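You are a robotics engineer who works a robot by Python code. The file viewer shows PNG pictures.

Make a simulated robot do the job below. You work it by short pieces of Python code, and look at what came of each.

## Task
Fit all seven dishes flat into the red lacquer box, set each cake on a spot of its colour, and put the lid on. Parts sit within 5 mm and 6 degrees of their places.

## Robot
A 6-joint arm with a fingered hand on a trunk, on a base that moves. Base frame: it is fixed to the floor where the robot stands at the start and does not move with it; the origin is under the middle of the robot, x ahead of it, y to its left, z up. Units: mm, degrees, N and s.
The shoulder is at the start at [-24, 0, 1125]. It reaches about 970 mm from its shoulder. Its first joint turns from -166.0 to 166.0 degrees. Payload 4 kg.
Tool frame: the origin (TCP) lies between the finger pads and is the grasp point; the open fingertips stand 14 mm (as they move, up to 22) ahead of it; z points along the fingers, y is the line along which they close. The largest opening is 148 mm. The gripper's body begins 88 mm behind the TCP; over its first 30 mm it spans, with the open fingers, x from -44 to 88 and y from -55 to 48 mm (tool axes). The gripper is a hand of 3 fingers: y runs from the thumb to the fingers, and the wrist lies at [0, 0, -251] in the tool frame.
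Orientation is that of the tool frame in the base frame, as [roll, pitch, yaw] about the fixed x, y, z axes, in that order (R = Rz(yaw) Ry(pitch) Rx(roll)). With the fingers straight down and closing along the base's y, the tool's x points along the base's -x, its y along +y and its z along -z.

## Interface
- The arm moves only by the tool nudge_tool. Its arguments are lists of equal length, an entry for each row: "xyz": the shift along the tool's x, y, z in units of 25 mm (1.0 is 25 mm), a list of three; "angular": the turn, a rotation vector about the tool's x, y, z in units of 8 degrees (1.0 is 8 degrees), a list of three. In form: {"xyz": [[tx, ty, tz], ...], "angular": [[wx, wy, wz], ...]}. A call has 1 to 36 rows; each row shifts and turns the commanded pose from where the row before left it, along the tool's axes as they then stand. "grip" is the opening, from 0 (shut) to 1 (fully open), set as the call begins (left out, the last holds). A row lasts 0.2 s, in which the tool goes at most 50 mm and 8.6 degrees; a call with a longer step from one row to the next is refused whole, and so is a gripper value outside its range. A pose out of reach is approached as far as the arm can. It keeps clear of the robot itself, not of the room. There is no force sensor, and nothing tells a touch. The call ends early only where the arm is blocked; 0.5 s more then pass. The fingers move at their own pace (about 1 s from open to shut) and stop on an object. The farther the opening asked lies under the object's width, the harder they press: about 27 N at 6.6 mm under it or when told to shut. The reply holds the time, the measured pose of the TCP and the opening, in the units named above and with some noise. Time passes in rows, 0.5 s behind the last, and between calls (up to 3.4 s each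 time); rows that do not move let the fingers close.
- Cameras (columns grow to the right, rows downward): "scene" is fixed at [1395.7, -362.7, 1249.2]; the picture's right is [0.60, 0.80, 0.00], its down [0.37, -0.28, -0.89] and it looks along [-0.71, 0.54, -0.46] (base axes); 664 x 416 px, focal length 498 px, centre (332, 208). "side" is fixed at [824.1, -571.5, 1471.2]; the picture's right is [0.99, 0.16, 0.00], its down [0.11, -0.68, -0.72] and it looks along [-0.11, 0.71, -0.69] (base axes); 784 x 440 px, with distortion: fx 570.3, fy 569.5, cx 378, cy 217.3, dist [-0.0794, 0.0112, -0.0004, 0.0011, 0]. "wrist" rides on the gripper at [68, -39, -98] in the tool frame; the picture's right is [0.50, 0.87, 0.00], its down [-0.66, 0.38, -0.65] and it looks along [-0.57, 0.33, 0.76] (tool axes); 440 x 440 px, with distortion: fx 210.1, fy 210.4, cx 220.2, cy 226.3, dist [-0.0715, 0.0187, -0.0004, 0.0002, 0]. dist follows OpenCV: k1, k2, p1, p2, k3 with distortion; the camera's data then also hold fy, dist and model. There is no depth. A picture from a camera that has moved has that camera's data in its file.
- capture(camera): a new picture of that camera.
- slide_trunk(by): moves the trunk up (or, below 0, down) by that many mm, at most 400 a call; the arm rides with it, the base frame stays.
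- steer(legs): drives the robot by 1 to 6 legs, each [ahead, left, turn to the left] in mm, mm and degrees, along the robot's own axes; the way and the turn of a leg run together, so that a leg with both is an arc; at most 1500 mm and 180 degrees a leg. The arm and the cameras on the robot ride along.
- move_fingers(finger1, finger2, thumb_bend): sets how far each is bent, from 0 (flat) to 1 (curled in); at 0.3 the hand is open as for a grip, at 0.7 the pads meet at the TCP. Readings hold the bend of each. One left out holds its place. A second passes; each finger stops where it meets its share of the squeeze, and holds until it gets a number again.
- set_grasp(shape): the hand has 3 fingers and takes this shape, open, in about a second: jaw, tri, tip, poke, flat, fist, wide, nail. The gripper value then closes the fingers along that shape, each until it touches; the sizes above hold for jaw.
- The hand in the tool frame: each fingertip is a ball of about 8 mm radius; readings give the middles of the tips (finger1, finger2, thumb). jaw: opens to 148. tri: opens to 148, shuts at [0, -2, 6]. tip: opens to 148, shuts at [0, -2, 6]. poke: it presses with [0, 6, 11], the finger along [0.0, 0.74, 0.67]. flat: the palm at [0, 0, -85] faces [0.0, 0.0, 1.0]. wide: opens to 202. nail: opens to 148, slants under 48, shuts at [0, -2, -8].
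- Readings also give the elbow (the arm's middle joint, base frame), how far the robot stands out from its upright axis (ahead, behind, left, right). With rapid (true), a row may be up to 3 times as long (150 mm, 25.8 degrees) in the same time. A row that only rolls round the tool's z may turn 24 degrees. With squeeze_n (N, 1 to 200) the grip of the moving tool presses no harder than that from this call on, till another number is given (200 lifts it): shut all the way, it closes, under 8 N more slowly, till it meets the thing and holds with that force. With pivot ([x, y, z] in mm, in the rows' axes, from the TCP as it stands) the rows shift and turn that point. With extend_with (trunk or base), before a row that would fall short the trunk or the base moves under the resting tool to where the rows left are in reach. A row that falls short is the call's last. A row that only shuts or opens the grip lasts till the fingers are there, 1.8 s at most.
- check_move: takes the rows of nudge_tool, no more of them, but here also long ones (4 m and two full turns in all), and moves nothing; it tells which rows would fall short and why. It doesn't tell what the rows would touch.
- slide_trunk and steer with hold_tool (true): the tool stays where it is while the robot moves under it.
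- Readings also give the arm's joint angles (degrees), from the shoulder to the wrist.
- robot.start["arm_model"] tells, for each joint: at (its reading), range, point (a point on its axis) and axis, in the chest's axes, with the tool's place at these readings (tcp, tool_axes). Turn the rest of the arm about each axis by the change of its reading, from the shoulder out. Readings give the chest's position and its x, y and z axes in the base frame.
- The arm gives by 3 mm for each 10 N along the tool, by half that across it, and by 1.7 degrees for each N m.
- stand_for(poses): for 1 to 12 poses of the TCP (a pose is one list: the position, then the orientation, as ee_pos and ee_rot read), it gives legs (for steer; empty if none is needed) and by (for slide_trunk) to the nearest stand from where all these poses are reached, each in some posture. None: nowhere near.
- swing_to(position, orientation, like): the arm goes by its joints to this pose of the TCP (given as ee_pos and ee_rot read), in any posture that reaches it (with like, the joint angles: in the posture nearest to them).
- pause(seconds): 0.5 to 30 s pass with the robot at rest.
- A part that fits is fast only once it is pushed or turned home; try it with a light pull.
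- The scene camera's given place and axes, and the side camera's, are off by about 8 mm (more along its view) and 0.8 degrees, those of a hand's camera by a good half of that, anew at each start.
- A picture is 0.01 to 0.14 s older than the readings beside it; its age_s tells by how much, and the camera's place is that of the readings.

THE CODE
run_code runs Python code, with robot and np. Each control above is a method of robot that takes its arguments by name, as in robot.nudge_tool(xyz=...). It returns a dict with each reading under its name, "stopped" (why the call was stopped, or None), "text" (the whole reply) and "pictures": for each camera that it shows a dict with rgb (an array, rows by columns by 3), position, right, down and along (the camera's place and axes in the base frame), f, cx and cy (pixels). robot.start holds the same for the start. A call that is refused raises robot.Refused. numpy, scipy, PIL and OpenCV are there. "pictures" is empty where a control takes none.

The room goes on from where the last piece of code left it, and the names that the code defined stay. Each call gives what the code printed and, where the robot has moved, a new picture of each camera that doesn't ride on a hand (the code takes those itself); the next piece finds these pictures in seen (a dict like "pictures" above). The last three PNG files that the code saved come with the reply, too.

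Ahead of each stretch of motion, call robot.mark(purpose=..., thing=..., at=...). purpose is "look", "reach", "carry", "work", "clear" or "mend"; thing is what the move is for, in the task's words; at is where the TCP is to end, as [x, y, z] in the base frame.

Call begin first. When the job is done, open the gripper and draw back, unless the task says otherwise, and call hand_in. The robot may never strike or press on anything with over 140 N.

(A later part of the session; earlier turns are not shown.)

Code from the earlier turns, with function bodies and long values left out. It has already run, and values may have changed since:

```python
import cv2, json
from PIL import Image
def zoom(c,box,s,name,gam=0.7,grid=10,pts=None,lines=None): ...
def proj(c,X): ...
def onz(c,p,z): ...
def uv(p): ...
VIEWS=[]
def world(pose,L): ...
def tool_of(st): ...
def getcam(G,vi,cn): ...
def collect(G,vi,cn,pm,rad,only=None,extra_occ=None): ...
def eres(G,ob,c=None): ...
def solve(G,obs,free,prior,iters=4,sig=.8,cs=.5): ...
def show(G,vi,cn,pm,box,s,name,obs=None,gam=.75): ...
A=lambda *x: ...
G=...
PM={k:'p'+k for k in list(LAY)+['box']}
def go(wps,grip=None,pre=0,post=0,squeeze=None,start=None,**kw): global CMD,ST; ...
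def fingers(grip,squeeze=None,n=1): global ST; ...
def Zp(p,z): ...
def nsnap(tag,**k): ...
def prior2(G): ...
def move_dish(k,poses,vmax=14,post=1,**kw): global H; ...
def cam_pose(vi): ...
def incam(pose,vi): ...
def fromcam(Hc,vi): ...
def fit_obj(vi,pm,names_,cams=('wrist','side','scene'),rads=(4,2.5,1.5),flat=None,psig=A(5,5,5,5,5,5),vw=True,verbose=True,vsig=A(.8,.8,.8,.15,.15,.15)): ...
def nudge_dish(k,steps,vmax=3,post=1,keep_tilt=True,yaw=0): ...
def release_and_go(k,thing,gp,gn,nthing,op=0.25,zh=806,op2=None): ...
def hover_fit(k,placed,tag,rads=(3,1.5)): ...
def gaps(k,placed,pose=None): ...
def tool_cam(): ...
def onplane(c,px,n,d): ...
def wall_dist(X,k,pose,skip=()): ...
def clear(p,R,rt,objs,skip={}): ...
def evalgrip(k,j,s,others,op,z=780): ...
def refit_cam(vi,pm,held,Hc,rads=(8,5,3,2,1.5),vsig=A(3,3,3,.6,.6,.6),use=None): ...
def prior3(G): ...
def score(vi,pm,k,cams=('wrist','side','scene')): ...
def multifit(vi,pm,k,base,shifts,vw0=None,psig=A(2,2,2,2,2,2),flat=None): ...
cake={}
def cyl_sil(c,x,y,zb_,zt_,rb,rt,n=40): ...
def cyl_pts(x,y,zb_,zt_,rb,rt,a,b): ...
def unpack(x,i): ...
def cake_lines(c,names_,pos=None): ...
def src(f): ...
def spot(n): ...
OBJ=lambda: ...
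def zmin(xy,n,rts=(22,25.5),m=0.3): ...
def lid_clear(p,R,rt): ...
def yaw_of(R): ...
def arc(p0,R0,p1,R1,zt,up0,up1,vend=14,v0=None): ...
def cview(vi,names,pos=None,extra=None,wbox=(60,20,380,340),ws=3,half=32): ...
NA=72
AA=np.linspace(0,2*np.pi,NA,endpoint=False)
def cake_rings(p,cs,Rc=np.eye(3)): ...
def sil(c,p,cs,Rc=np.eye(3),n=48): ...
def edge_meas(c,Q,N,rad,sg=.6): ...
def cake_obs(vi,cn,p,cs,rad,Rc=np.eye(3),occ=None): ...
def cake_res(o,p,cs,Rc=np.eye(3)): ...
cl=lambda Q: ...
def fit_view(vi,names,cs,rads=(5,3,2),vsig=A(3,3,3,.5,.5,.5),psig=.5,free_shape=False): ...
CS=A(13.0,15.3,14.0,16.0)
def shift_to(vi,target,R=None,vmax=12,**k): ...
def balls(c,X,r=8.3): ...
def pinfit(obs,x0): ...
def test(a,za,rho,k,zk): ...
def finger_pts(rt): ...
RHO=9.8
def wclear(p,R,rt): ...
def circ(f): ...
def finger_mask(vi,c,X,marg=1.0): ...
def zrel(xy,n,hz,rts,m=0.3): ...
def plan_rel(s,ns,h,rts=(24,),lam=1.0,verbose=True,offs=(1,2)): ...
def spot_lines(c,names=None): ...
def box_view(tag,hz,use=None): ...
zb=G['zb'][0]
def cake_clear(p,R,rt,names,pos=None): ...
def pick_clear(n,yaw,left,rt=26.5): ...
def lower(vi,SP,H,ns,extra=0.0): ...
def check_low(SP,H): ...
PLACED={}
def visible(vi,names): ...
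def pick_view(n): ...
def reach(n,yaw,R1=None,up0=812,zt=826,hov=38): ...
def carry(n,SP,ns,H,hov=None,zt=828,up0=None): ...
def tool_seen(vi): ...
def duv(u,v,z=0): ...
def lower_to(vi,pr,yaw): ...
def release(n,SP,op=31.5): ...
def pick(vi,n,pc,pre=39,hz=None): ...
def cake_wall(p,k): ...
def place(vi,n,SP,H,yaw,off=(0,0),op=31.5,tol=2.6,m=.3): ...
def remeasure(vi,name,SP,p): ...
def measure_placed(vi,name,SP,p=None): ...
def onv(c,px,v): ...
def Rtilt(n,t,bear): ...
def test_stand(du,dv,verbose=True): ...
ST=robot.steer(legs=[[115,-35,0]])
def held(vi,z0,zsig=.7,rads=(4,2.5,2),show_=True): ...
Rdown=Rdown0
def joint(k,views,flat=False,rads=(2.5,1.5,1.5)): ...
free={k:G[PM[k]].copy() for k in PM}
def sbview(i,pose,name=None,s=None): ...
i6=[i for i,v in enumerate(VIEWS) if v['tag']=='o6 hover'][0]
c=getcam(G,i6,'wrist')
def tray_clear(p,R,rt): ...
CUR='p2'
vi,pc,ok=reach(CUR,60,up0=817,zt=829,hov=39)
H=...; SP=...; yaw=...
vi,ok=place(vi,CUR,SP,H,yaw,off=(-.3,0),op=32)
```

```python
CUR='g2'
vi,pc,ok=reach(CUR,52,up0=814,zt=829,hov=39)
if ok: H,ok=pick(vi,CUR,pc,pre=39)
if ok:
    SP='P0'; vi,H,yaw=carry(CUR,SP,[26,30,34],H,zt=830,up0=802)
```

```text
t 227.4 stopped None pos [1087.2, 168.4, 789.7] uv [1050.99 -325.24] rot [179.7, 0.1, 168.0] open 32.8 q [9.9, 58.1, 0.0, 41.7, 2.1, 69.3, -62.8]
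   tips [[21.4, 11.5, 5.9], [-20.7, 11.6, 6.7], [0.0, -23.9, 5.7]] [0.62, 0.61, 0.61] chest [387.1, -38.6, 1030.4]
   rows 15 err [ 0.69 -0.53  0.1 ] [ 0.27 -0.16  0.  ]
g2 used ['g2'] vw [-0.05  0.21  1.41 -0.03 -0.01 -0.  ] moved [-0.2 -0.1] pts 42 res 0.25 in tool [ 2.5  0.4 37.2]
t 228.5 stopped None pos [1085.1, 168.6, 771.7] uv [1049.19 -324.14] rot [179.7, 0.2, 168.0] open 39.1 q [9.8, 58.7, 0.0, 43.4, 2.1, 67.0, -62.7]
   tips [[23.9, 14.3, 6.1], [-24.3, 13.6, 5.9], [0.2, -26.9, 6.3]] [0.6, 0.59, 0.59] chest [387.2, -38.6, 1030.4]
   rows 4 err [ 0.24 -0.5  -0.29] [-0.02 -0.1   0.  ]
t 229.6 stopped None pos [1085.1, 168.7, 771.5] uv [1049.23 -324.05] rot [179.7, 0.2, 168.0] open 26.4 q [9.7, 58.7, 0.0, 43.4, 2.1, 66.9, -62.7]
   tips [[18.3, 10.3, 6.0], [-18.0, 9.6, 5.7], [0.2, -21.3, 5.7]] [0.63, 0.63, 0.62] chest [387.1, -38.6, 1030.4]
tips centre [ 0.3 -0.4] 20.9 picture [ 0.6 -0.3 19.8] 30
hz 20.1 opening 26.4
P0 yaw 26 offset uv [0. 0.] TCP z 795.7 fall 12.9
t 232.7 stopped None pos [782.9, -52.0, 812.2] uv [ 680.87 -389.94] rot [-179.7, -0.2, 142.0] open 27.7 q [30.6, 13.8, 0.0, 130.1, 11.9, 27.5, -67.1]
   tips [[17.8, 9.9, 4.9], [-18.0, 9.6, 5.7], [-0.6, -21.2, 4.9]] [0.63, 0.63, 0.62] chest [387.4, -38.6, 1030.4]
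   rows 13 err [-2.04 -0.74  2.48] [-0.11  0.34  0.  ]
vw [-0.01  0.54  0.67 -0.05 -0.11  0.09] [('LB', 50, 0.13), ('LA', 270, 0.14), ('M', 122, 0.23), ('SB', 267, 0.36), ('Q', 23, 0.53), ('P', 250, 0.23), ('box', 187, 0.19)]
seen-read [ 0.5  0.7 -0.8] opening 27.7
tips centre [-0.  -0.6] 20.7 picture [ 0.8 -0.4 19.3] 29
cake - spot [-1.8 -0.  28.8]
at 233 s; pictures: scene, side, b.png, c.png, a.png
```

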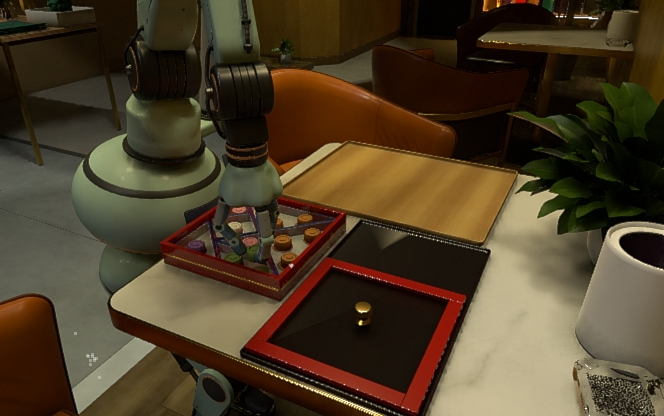

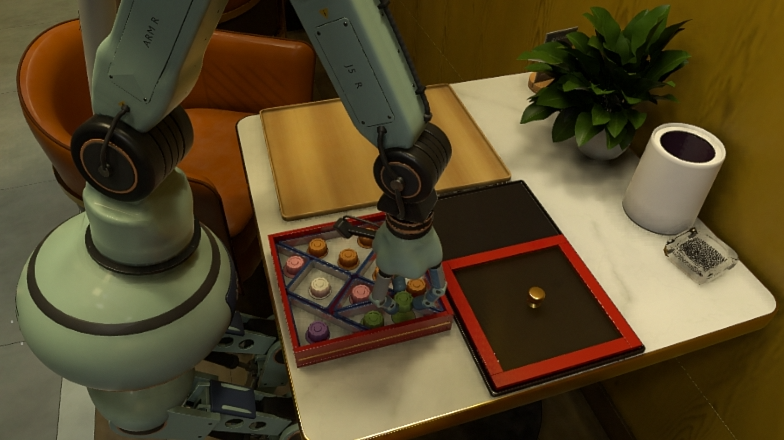

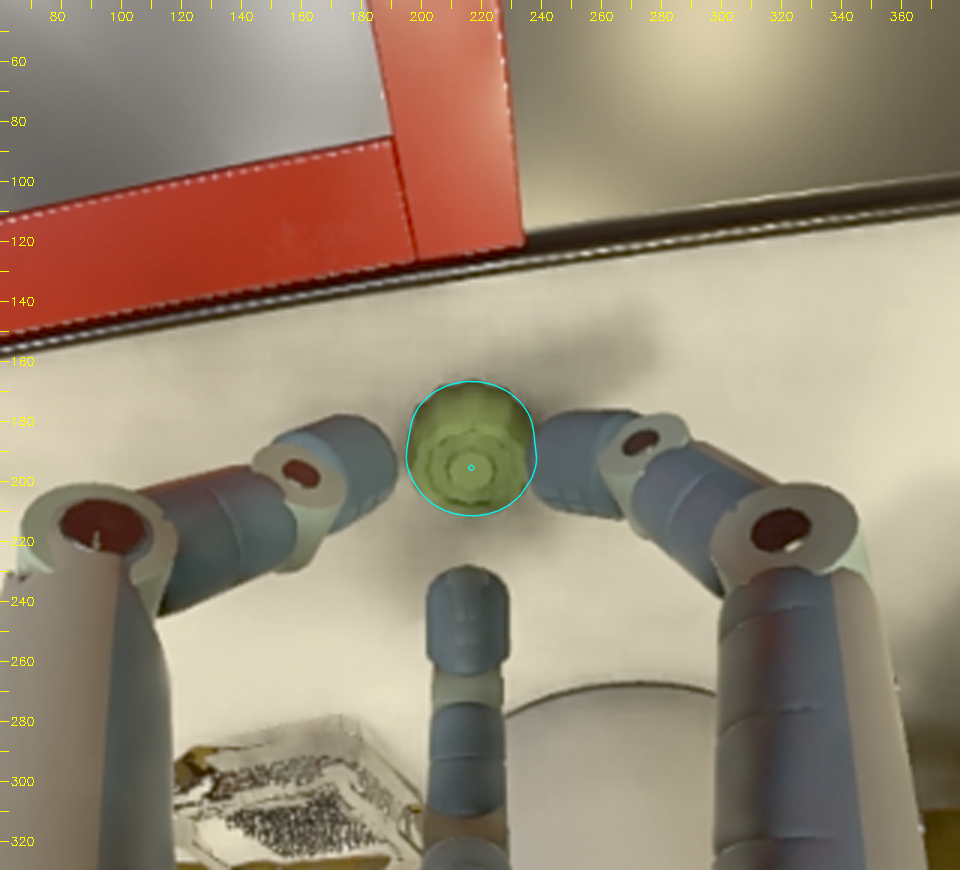

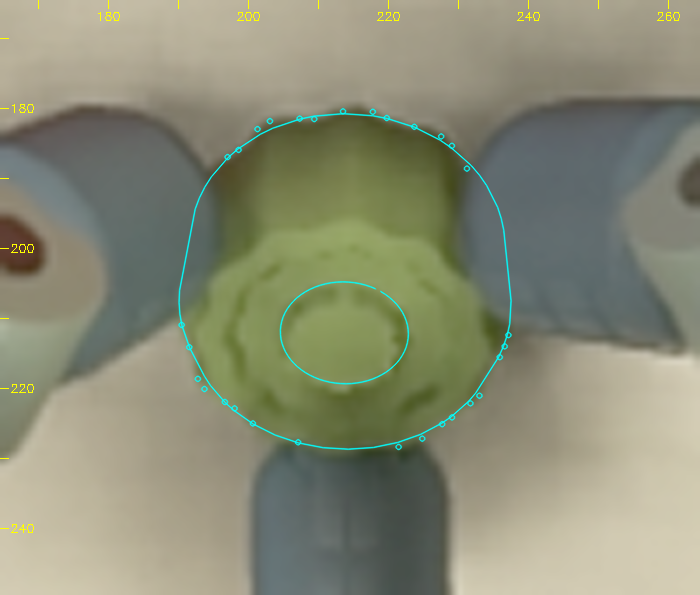

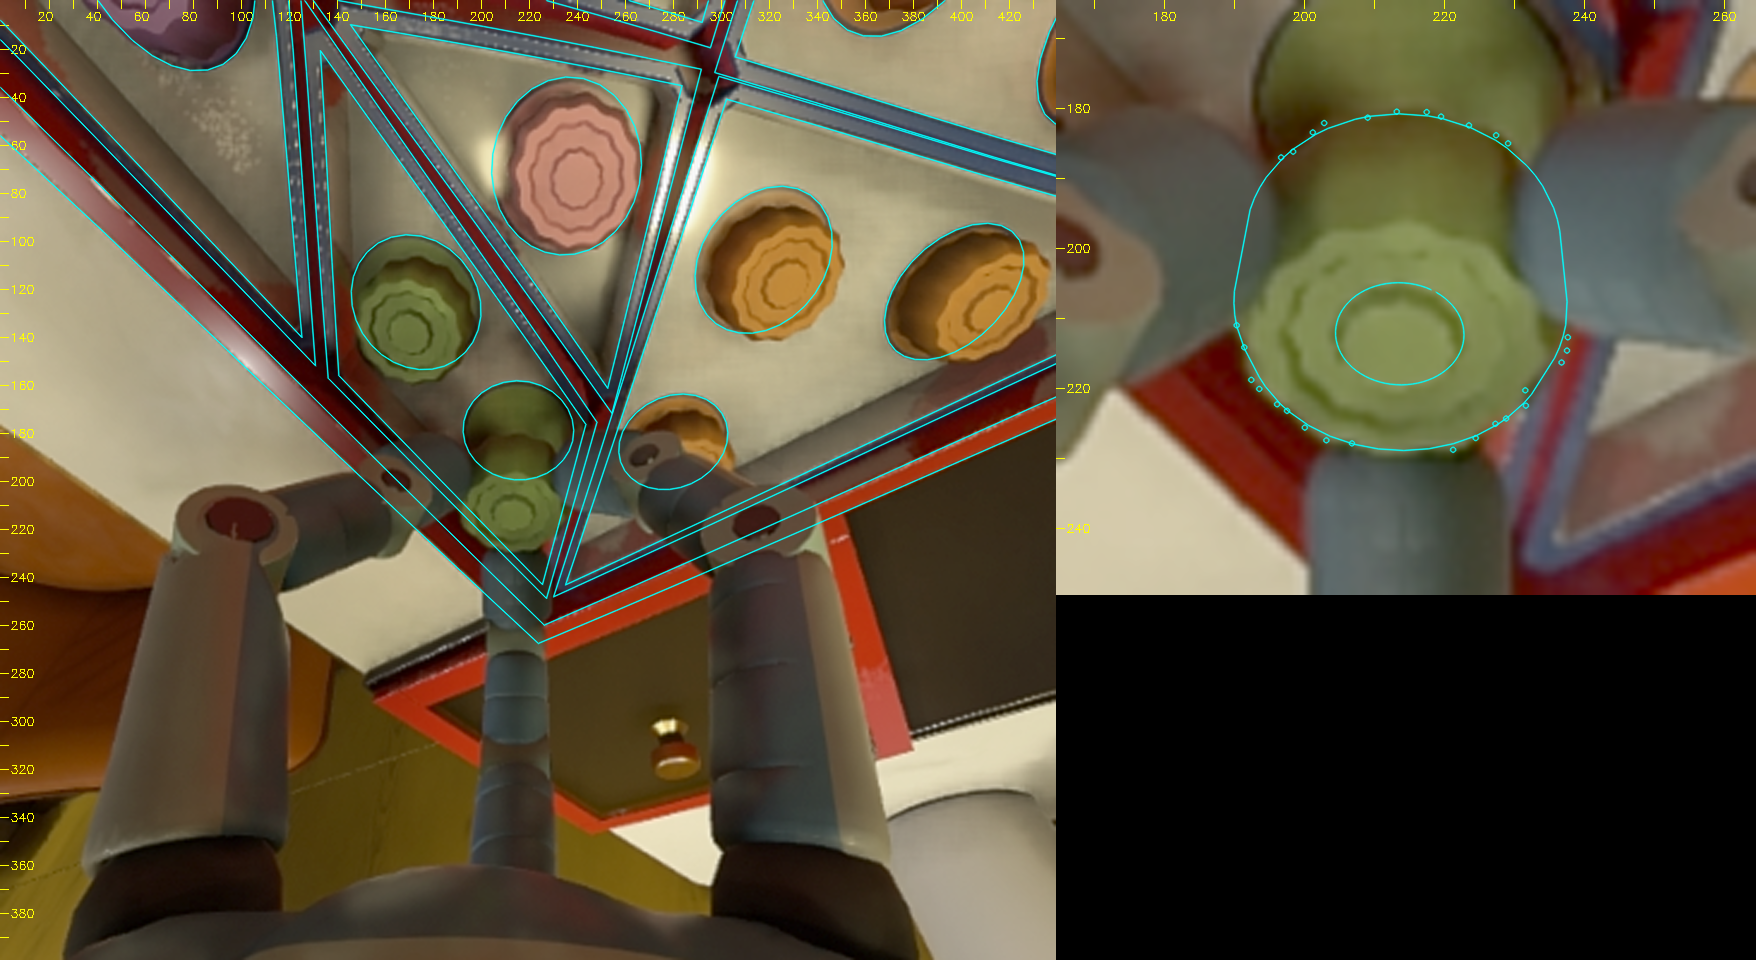

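```python
for n_ in('p2','g1','o2','o5'): remeasure(vi,n_,PLACED[n_][0],PLACED[n_][1])
vi,ok=place(vi,CUR,SP,H,yaw,off=(-.7,-.2),op=32.5)
```

```text
p2 SB0 [-0.2  0.3] 0.73 42
g1 P1 [1.8 0.7] 0.31 40
o2 LA1 [ 0.8 -0.2] 0.44 46
o5 LA0 [-1.7 -1.5] 0.38 41
release z 795.6 fall 12.9
t 233.7 stopped None pos [784.8, -51.2, 795.8] uv [ 682.93 -390.05] rot [-179.7, 0.1, 142.1] open 27.6 q [30.2, 16.3, 0.0, 130.3, 12.3, 24.5, -67.4]
   tips [[17.8, 9.9, 4.9], [-18.0, 9.6, 5.7], [-0.6, -21.2, 4.9]] [0.63, 0.63, 0.62] chest [387.1, -38.6, 1030.4]
   rows 4 err [ 0.74  1.26 -0.57] [-0.23  0.02  0.05]
vw [ 0.68  0.03  0.08  0.03 -0.12 -0.02] [('LB', 26, 0.1), ('LA', 268, 0.15), ('M', 113, 0.34), ('SB', 268, 0.34), ('Q', 7, 0.79), ('P', 242, 0.27), ('box', 185, 0.2)]
cake - spot [-0.1 -1.  12.1] clear held -0.6 open -0.6
uv [-0.5 -0.9 12.1] cake-wall 3.4
t 234.8 stopped None pos [785.0, -51.2, 796.2] uv [ 683.11 -390.14] rot [-179.8, 0.3, 142.0] open 31.9 q [30.2, 16.2, 0.0, 130.3, 12.3, 24.5, -67.4]
   tips [[20.6, 12.1, 5.8], [-19.7, 11.3, 5.4], [0.2, -23.7, 5.8]] [0.62, 0.62, 0.61] chest [387.1, -38.6, 1030.4]
vw [ 0.62  0.1   0.18  0.05 -0.11 -0.02] [('LB', 26, 0.11), ('LA', 263, 0.14), ('M', 113, 0.35), ('SB', 272, 0.37), ('Q', 6, 0.7), ('P', 263, 0.24), ('box', 185, 0.22)]
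g2 on P0 off [ 0.4 -1. ] 1.1 40
at 235 s; pictures: scene, side, a.png
```

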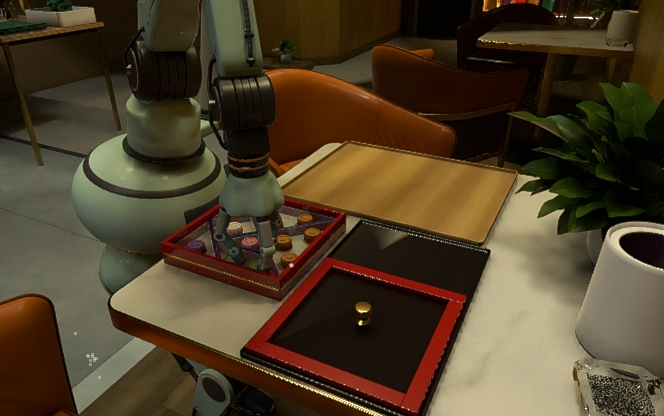

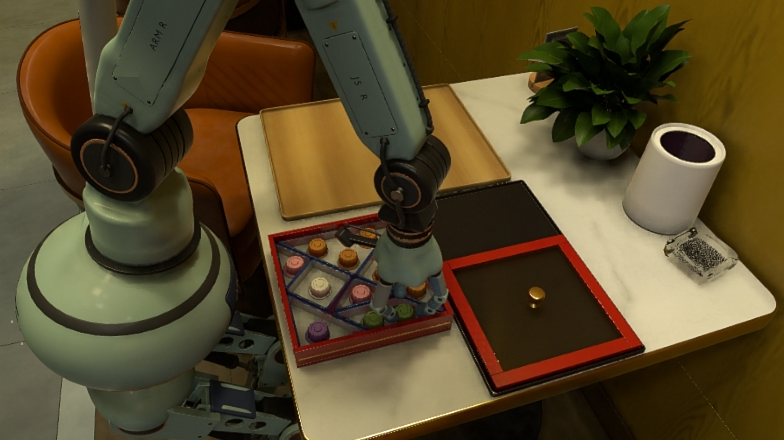

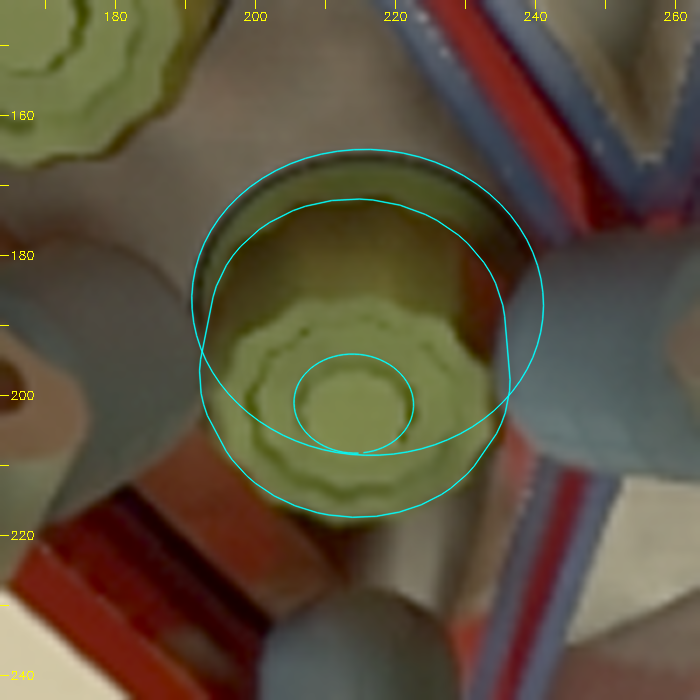

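```python
TG={v['tag']:i for i,v in enumerate(VIEWS)}
LP={'lid':'plid'}; vL=vi
init=G['plid'].copy()
for rad in(3,2,1.5):
    ob=collect(G,vL,'side',LP,rad)+collect(G,vL,'scene',LP,rad)
    for t in['v1 hover','o5 hover','p2 hover','g2 hover','o6 hover']: ob+=collect(G,TG[t],'wrist',LP,rad*1.5)
    sd=solve(G,ob,['plid','lo','li'],lambda G:np.r_[(G['plid']-init)/A(5,5,5,3,.3,.3)],3,cs=.5)
print(G['plid'],uv(G['plid'][:3]),G['lo'],G['li'],'top',G['plid'][2]+G['lh'],[(o['cn'],len(o['m']),round(float(np.median(np.abs(eres(G,o)))),2)) for o in ob])
KP=[(11,0),(11,2),(6,4),(6,11),(13,12),(13,21),(11,23)]
def knob_lines(c,pose,KP=KP,z0=12):
    return [proj(c,world(pose,np.c_[r*np.cos(np.r_[AA,0]),r*np.sin(np.r_[AA,0]),np.full(NA+1,z0+z)])) for r,z in KP]
def knob_views(KP,lst):
    rows=[]
    for lines in(False,True):
        ims=[]
        for i,cn in lst:
            c=getcam(G,i,cn); ctr=world(G['plid'],A(0,0,24)); q=proj(c,ctr).astype(int); h=int(26*c['f']/np.linalg.norm(ctr-c['position'])*(1.25 if cn=='wrist' else 1.05))
            im=zoom(c,(q[0]-h,q[1]-h,q[0]+h,q[1]+h),440/(2*h),None,gam=.5,lines=knob_lines(c,G['plid'],KP) if lines else None); ims.append(cv2.resize(im,(440,440)))
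        rows.append(np.hstack(ims))
    Image.fromarray(np.vstack(rows)).save('a.png')
knob_views([KP[0],KP[4],KP[5]],[(vL,'scene'),(vL,'side'),(TG['o4 hover'],'wrist'),(TG['g2 over P0'],'wrist')])
```

```text
[981.3    5.09 756.81 -64.05  -0.16   0.2 ] [ 884.22 -425.6 ] [119.22] [98.65] top [768.81] [('side', 304, 0.15), ('scene', 340, 0.17), ('wrist', 165, 0.69), ('wrist', 90, 0.3), ('wrist', 71, 0.65), ('wrist', 135, 0.16), ('wrist', 98, 0.81)]
at 235 s; pictures: a.png
```

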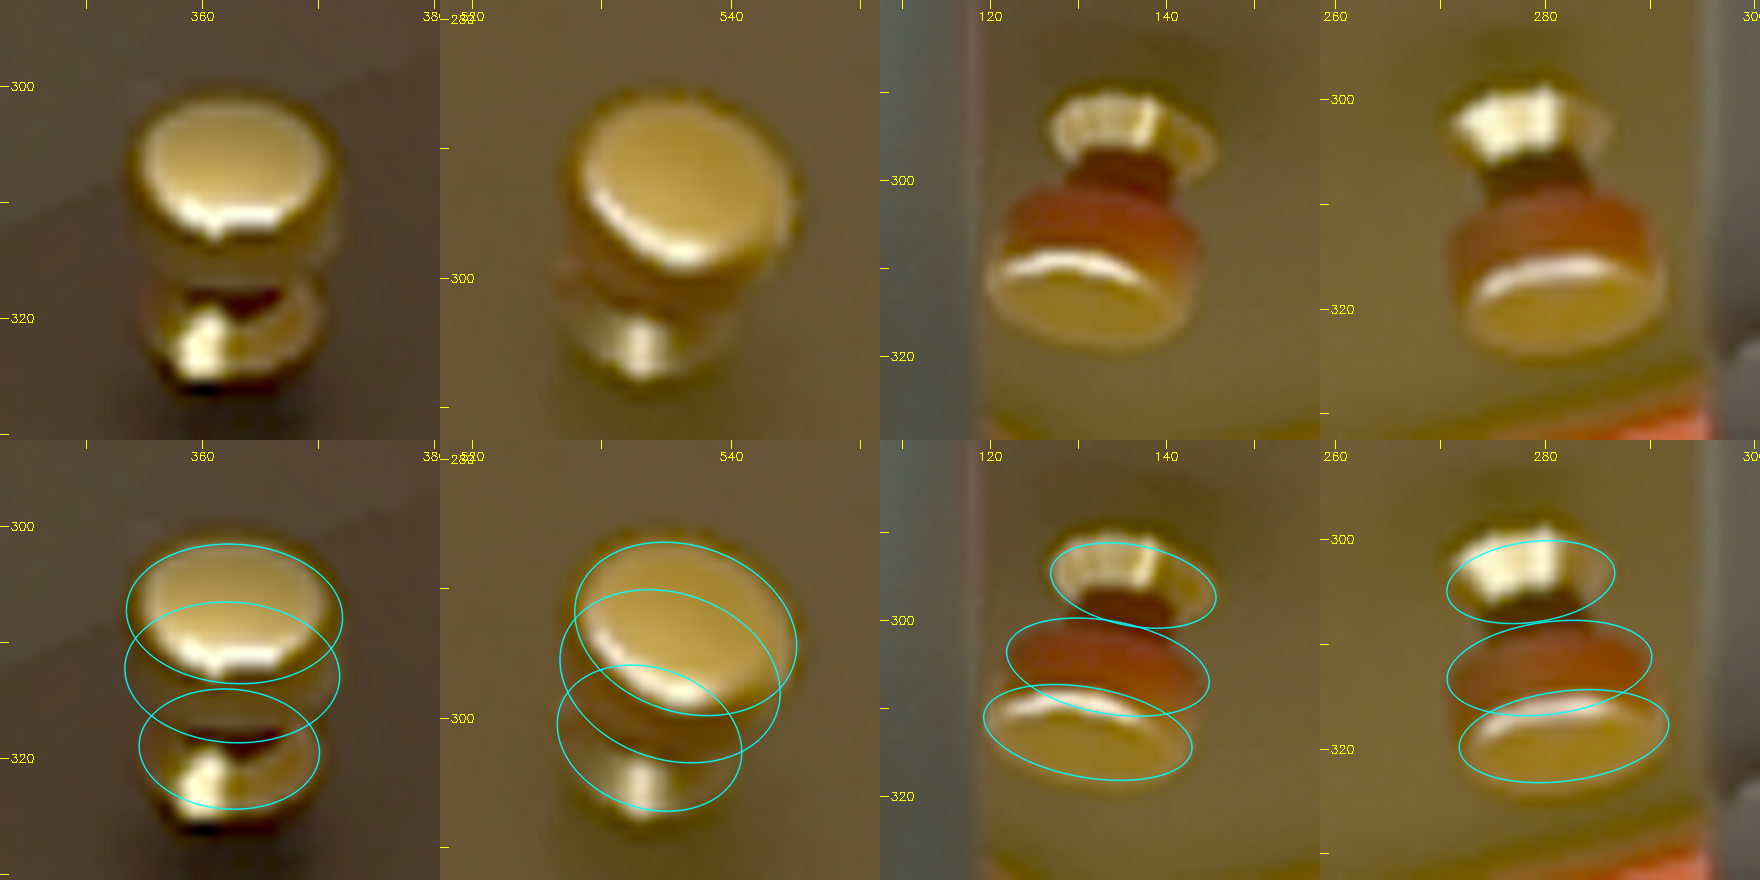

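```python
G['plid'][4:]=0
kn=world(G['plid'],A(0,0,0)); tp=Zp(kn,786)
robot.mark(purpose='reach',thing='lid',at=tp.tolist())
p0,R0=tool_of(ST)
go(arc(p0,R0,Zp(tp,815),Rdown(26),832,817,822),start=(p0,R0))
vi=nsnap('lid hover')
PL=dict(PM,lid='plid')
refit_cam(vi,PL,None,None,rads=(5,3,2,1.5),use=['lid']); ps,Rs=tool_seen(vi); print('seen-read',np.round(ps-tool_of(ST)[0],1),'knob top in tool',np.round(Rs.T@(Zp(kn,791)-ps),1))
c=getcam(G,vi,'wrist'); a=show(G,vi,'wrist',LP,(0,0,440,400),2.2,None); b=zoom(c,(175,150,255,240),880/90,None,gam=.55,lines=knob_lines(c,G['plid'],[KP[0],KP[4],KP[5]]))
Image.fromarray(np.hstack([a,cv2.resize(b,(b.shape[1],a.shape[0]))])).save('a.png')
c=getcam(G,vi,'side'); zoom(c,(260,195,465,375),5.5,'b.png',gam=.6,lines=[cl(sil(c,PLACED[n][1],CS)[0]) for n in PLACED]);
```

```text
t 236.9 stopped None pos [981.5, 5.8, 813.0] uv [ 884.71 -425.05] rot [179.8, -0.1, 142.1] open 33.4 q [23.4, 34.1, 0.0, 88.2, 6.0, 48.0, -53.4]
   tips [[20.6, 12.1, 5.8], [-20.9, 11.8, 5.8], [-0.1, -24.8, 6.0]] [0.62, 0.61, 0.61] chest [387.0, -38.7, 1030.4]
   rows 8 err [ 0.2   0.71 -2.  ] [ 0.22 -0.04  0.1 ]
vw [-1.16  0.9  -0.88 -0.06  0.47 -0.04] [('lid', 386, 0.21)]
seen-read [ 0.9 -2.3 -0.1] knob top in tool [ 1.7  0.4 21.9]
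at 237 s; pictures: scene, side, a.png, b.png
```

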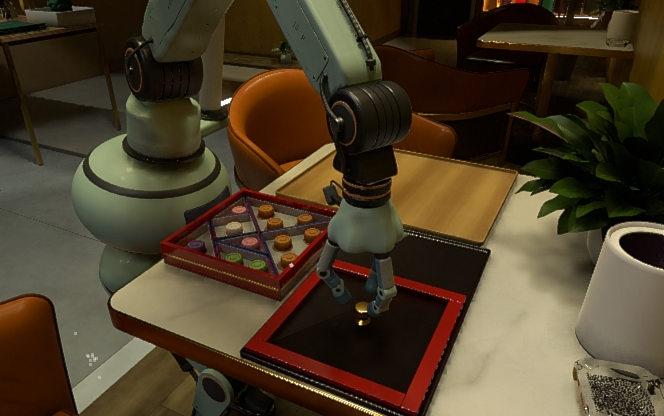

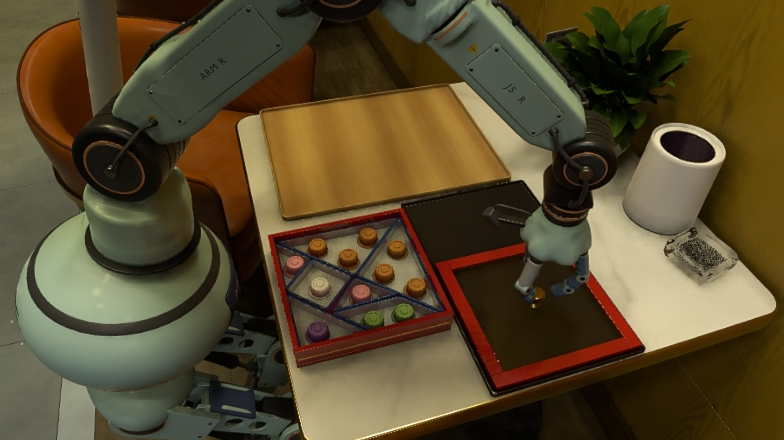

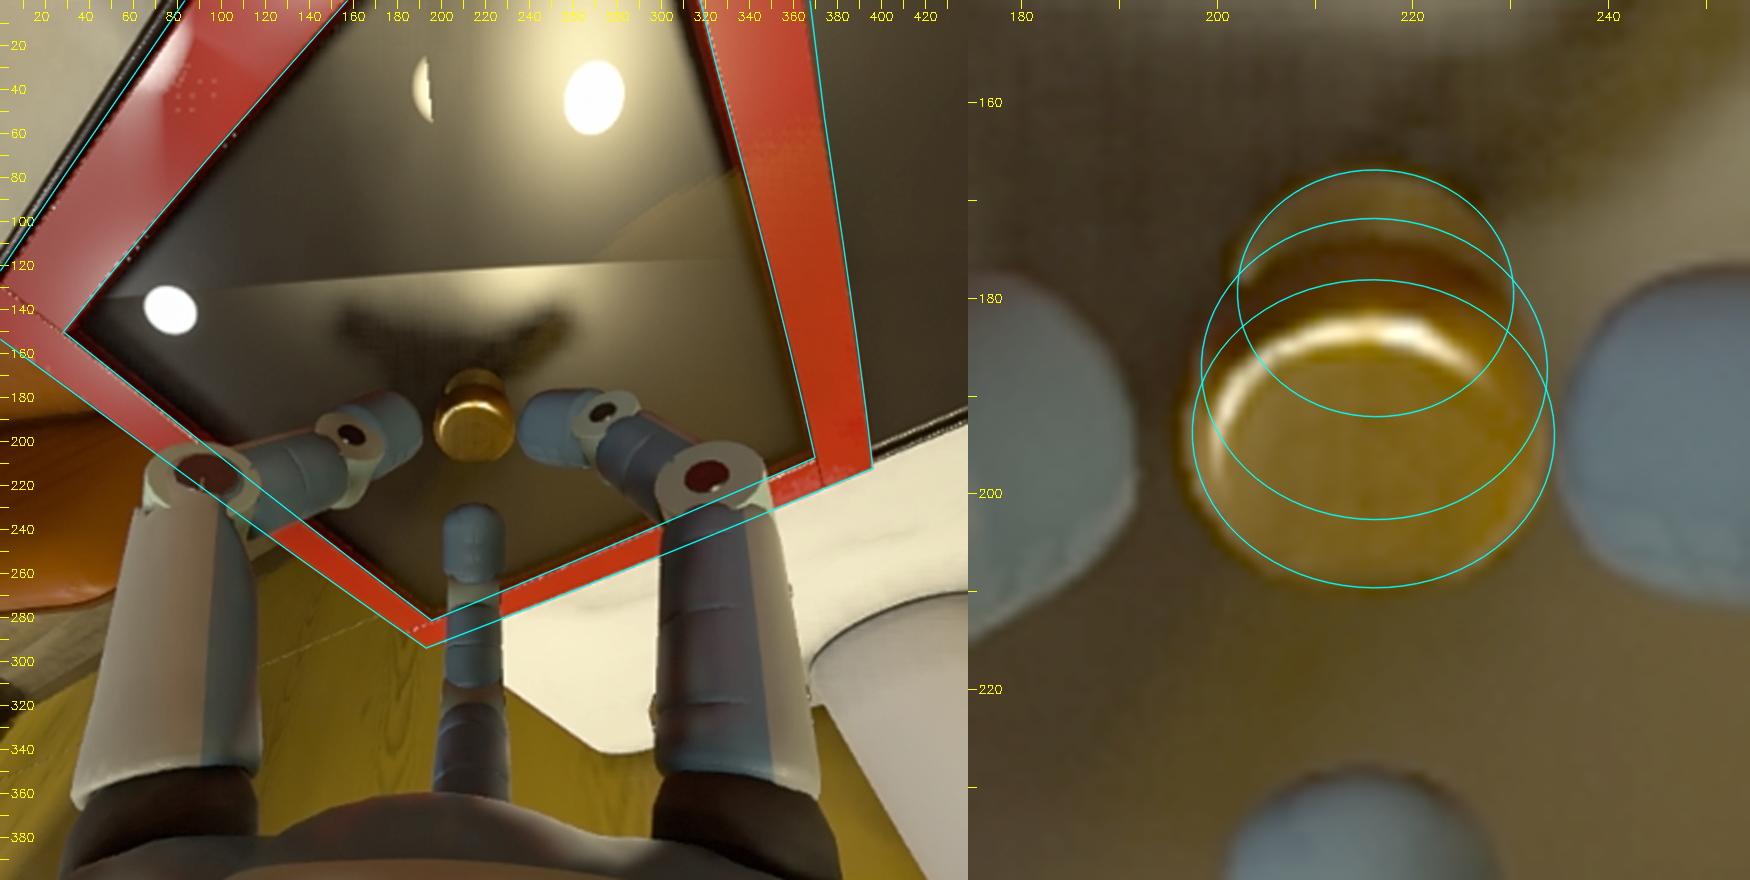

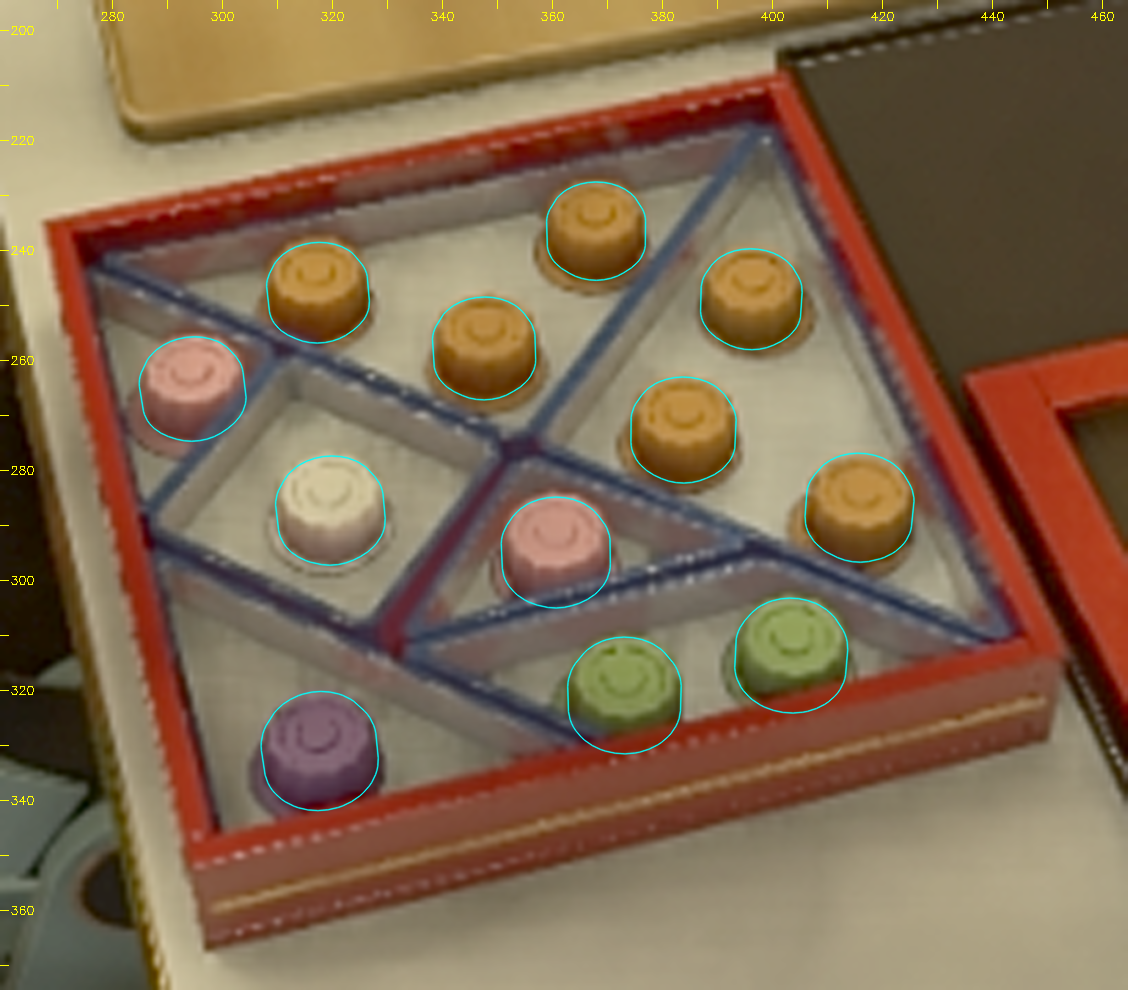

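```python
p0,R0=tool_of(VIEWS[vi]['state']); ps,Rs=tool_seen(vi)
p1,_=shift_to(vi,Zp(kn,787.3)-Rs@A(.5,.4,0))
go([(Zp(p1,p0[2]-6),R0,8),(p1,R0,9)],grip=38/148,start=(p0,R0))
v1_=nsnap('lid around'); refit_cam(v1_,PL,None,None,rads=(4,2.5,1.5),use=['lid']); ps,Rs=tool_seen(v1_); d=Rs.T@(Zp(kn,783)-ps); print('knob in tool',np.round(d,1))
if np.linalg.norm(d[:2])<2.6 and 2<d[2]<7:
    fingers(0.0,squeeze=25)
vi=nsnap('lid gripped'); refit_cam(vi,PL,None,None,rads=(4,2.5,1.5),use=['lid']); ps,Rs=tool_seen(vi); print('knob in tool',np.round(Rs.T@(Zp(kn,783)-ps),1),VIEWS[vi]['state']['opening'],VIEWS[vi]['state']['fingertips'])
c=getcam(G,vi,'wrist'); a=show(G,vi,'wrist',LP,(0,0,440,400),2.2,None); b=zoom(c,(175,165,255,255),880/90,None,gam=.55,lines=knob_lines(c,G['plid'],[KP[0],KP[5]]))
Image.fromarray(np.hstack([a,cv2.resize(b,(b.shape[1],a.shape[0]))])).save('a.png')
```

```text
t 238.1 stopped None pos [980.6, 5.9, 787.5] uv [ 883.94 -424.56] rot [179.9, -0.2, 142.1] open 39.1 q [23.0, 36.2, 0.0, 88.9, 6.2, 45.1, -53.5]
   tips [[24.4, 14.4, 6.6], [-23.2, 13.2, 4.9], [0.0, -27.3, 6.3]] [0.6, 0.6, 0.59] chest [387.1, -38.6, 1030.4]
   rows 4 err [ 0.   -0.82  0.1 ] [-0.02  0.14  0.  ]
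vw [-2.13  1.87  0.39  0.44  0.56 -0.06] [('lid', 421, 0.32)]
knob in tool [0.  0.6 5.4]
t 239.4 stopped None pos [980.9, 5.8, 787.6] uv [ 884.17 -424.79] rot [179.9, -0.1, 142.1] open 21.6 q [23.0, 36.2, 0.0, 88.9, 6.2, 45.1, -53.4]
   tips [[15.8, 9.7, 4.7], [-15.2, 9.6, 5.8], [-0.2, -17.8, 4.7]] [0.65, 0.65, 0.64] chest [387.3, -38.7, 1030.4]
vw [-1.23  0.75  0.4   0.17  0.39 -0.21] [('lid', 434, 0.31)]
knob in tool [-0.2  0.2  5.2] 21.6 [[15.8, 9.7, 4.7], [-15.2, 9.6, 5.8], [-0.2, -17.8, 4.7]]
at 239 s; pictures: scene, side, a.png
```

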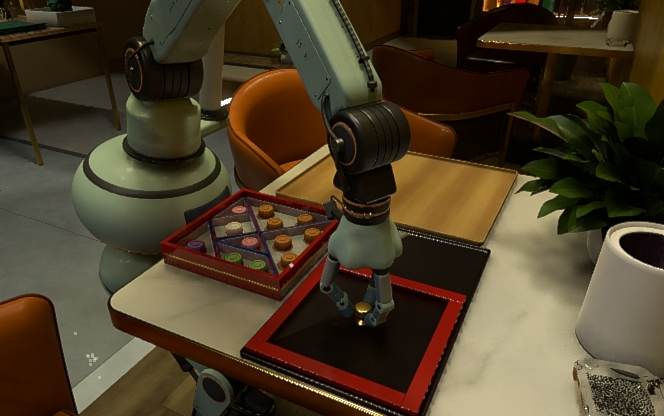

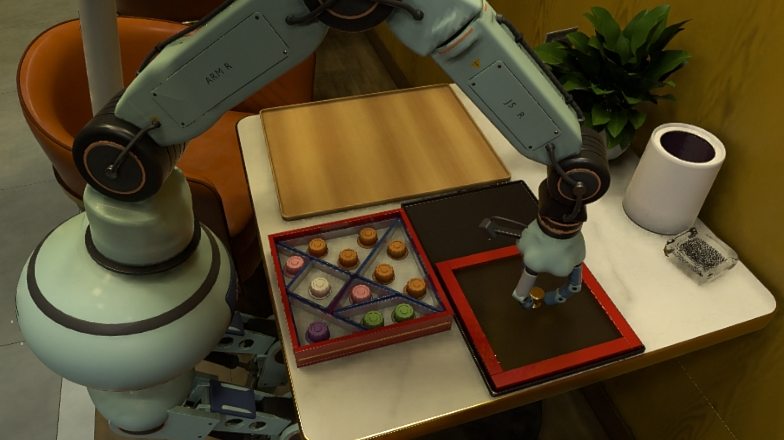

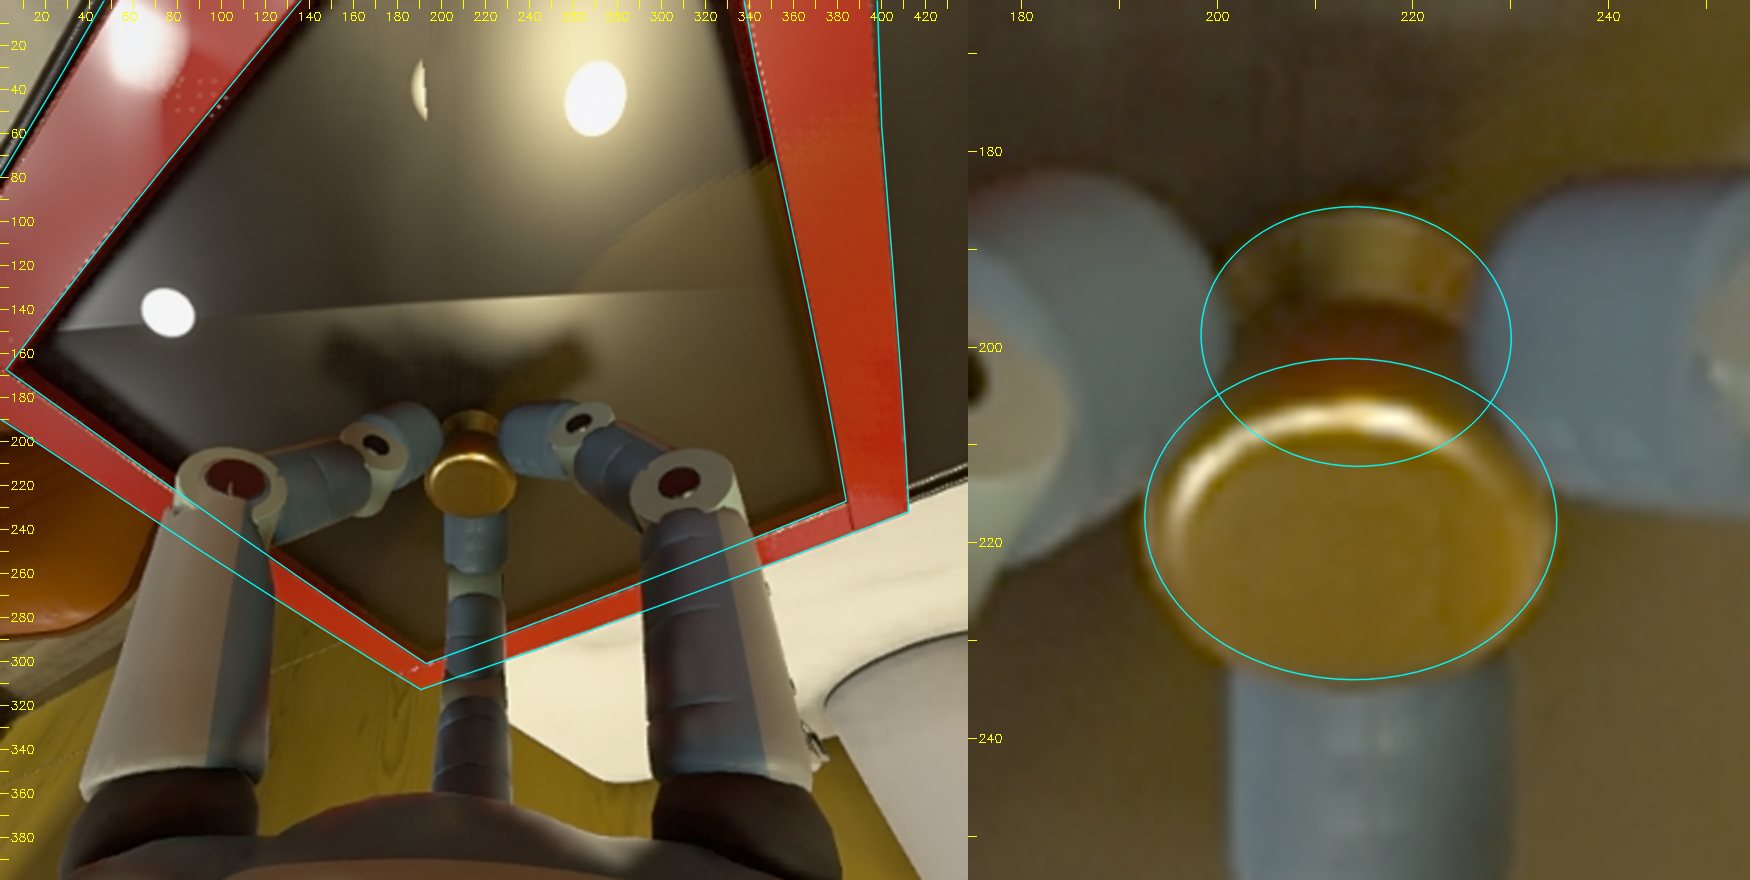

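```python
Hc=incam(G['plid'],vi); PLID0=G['plid'].copy()
bx=G['pbox']; robot.mark(purpose='carry',thing='lid',at=[float(bx[0]),float(bx[1]),818.])
p0,R0=tool_of(VIEWS[vi]['state'])
go([(p0+[0,0,12],R0,7),(p0+[0,0,60],R0,16)],start=(p0,R0))
vi=nsnap('lid lifted'); G['plid']=fromcam(Hc,vi); print('expected',np.round(G['plid'],2))
init=G['plid'].copy()
for rad in(5,3,2,1.5):
    ob=collect(G,vi,'wrist',LP,rad)+collect(G,vi,'side',LP,max(1.2,rad/2))+collect(G,vi,'scene',LP,max(1.2,rad/2))
    solve(G,ob,['plid','vw%d'%vi]+(['lo','li'] if rad<3 else []),lambda G:np.r_[(G['plid']-init)/5,G['vw%d'%vi]/A(1,1,1,.2,.2,.2)],3,cs=max(.5,rad/4))
print(np.round(G['plid'],2),G['lo'],G['li'],np.round(G['vw%d'%vi],2),[(o['cn'],len(o['m']),round(float(np.median(np.abs(eres(G,o)))),2)) for o in ob],ST['opening'])
Image.fromarray(show(G,vi,'wrist',LP,(0,0,440,400),2.2,None)).save('a.png')
c=getcam(G,vi,'scene'); zoom(c,(225,215,485,400),6,'b.png',gam=.5)
c=getcam(G,vi,'side'); zoom(c,(420,195,680,400),5,'c.png',gam=.5);
```

```text
t 241.0 stopped None pos [981.2, 5.0, 847.7] uv [ 884.09 -425.64] rot [179.9, -0.1, 142.1] open 21.6 q [23.6, 30.8, 0.0, 87.7, 5.7, 51.7, -53.1]
   tips [[15.8, 9.7, 4.7], [-15.2, 9.6, 5.8], [0.0, -16.8, 4.8]] [0.66, 0.65, 0.64] chest [387.3, -38.6, 1030.4]
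   rows 6 err [ 0.3 -0.8  0.1] [0. 0. 0.]
expected [981.65   4.16 816.35 -64.37  -0.26  -0.12]
[980.31   5.35 815.84 -63.33   0.93   0.99] [118.31] [98.55] [-0.65 -0.86  0.14  0.12  0.32 -0.04] [('wrist', 449, 0.21), ('side', 235, 0.08), ('scene', 307, 0.12)] 21.6
at 241 s; pictures: scene, side, a.png, b.png, c.png
```

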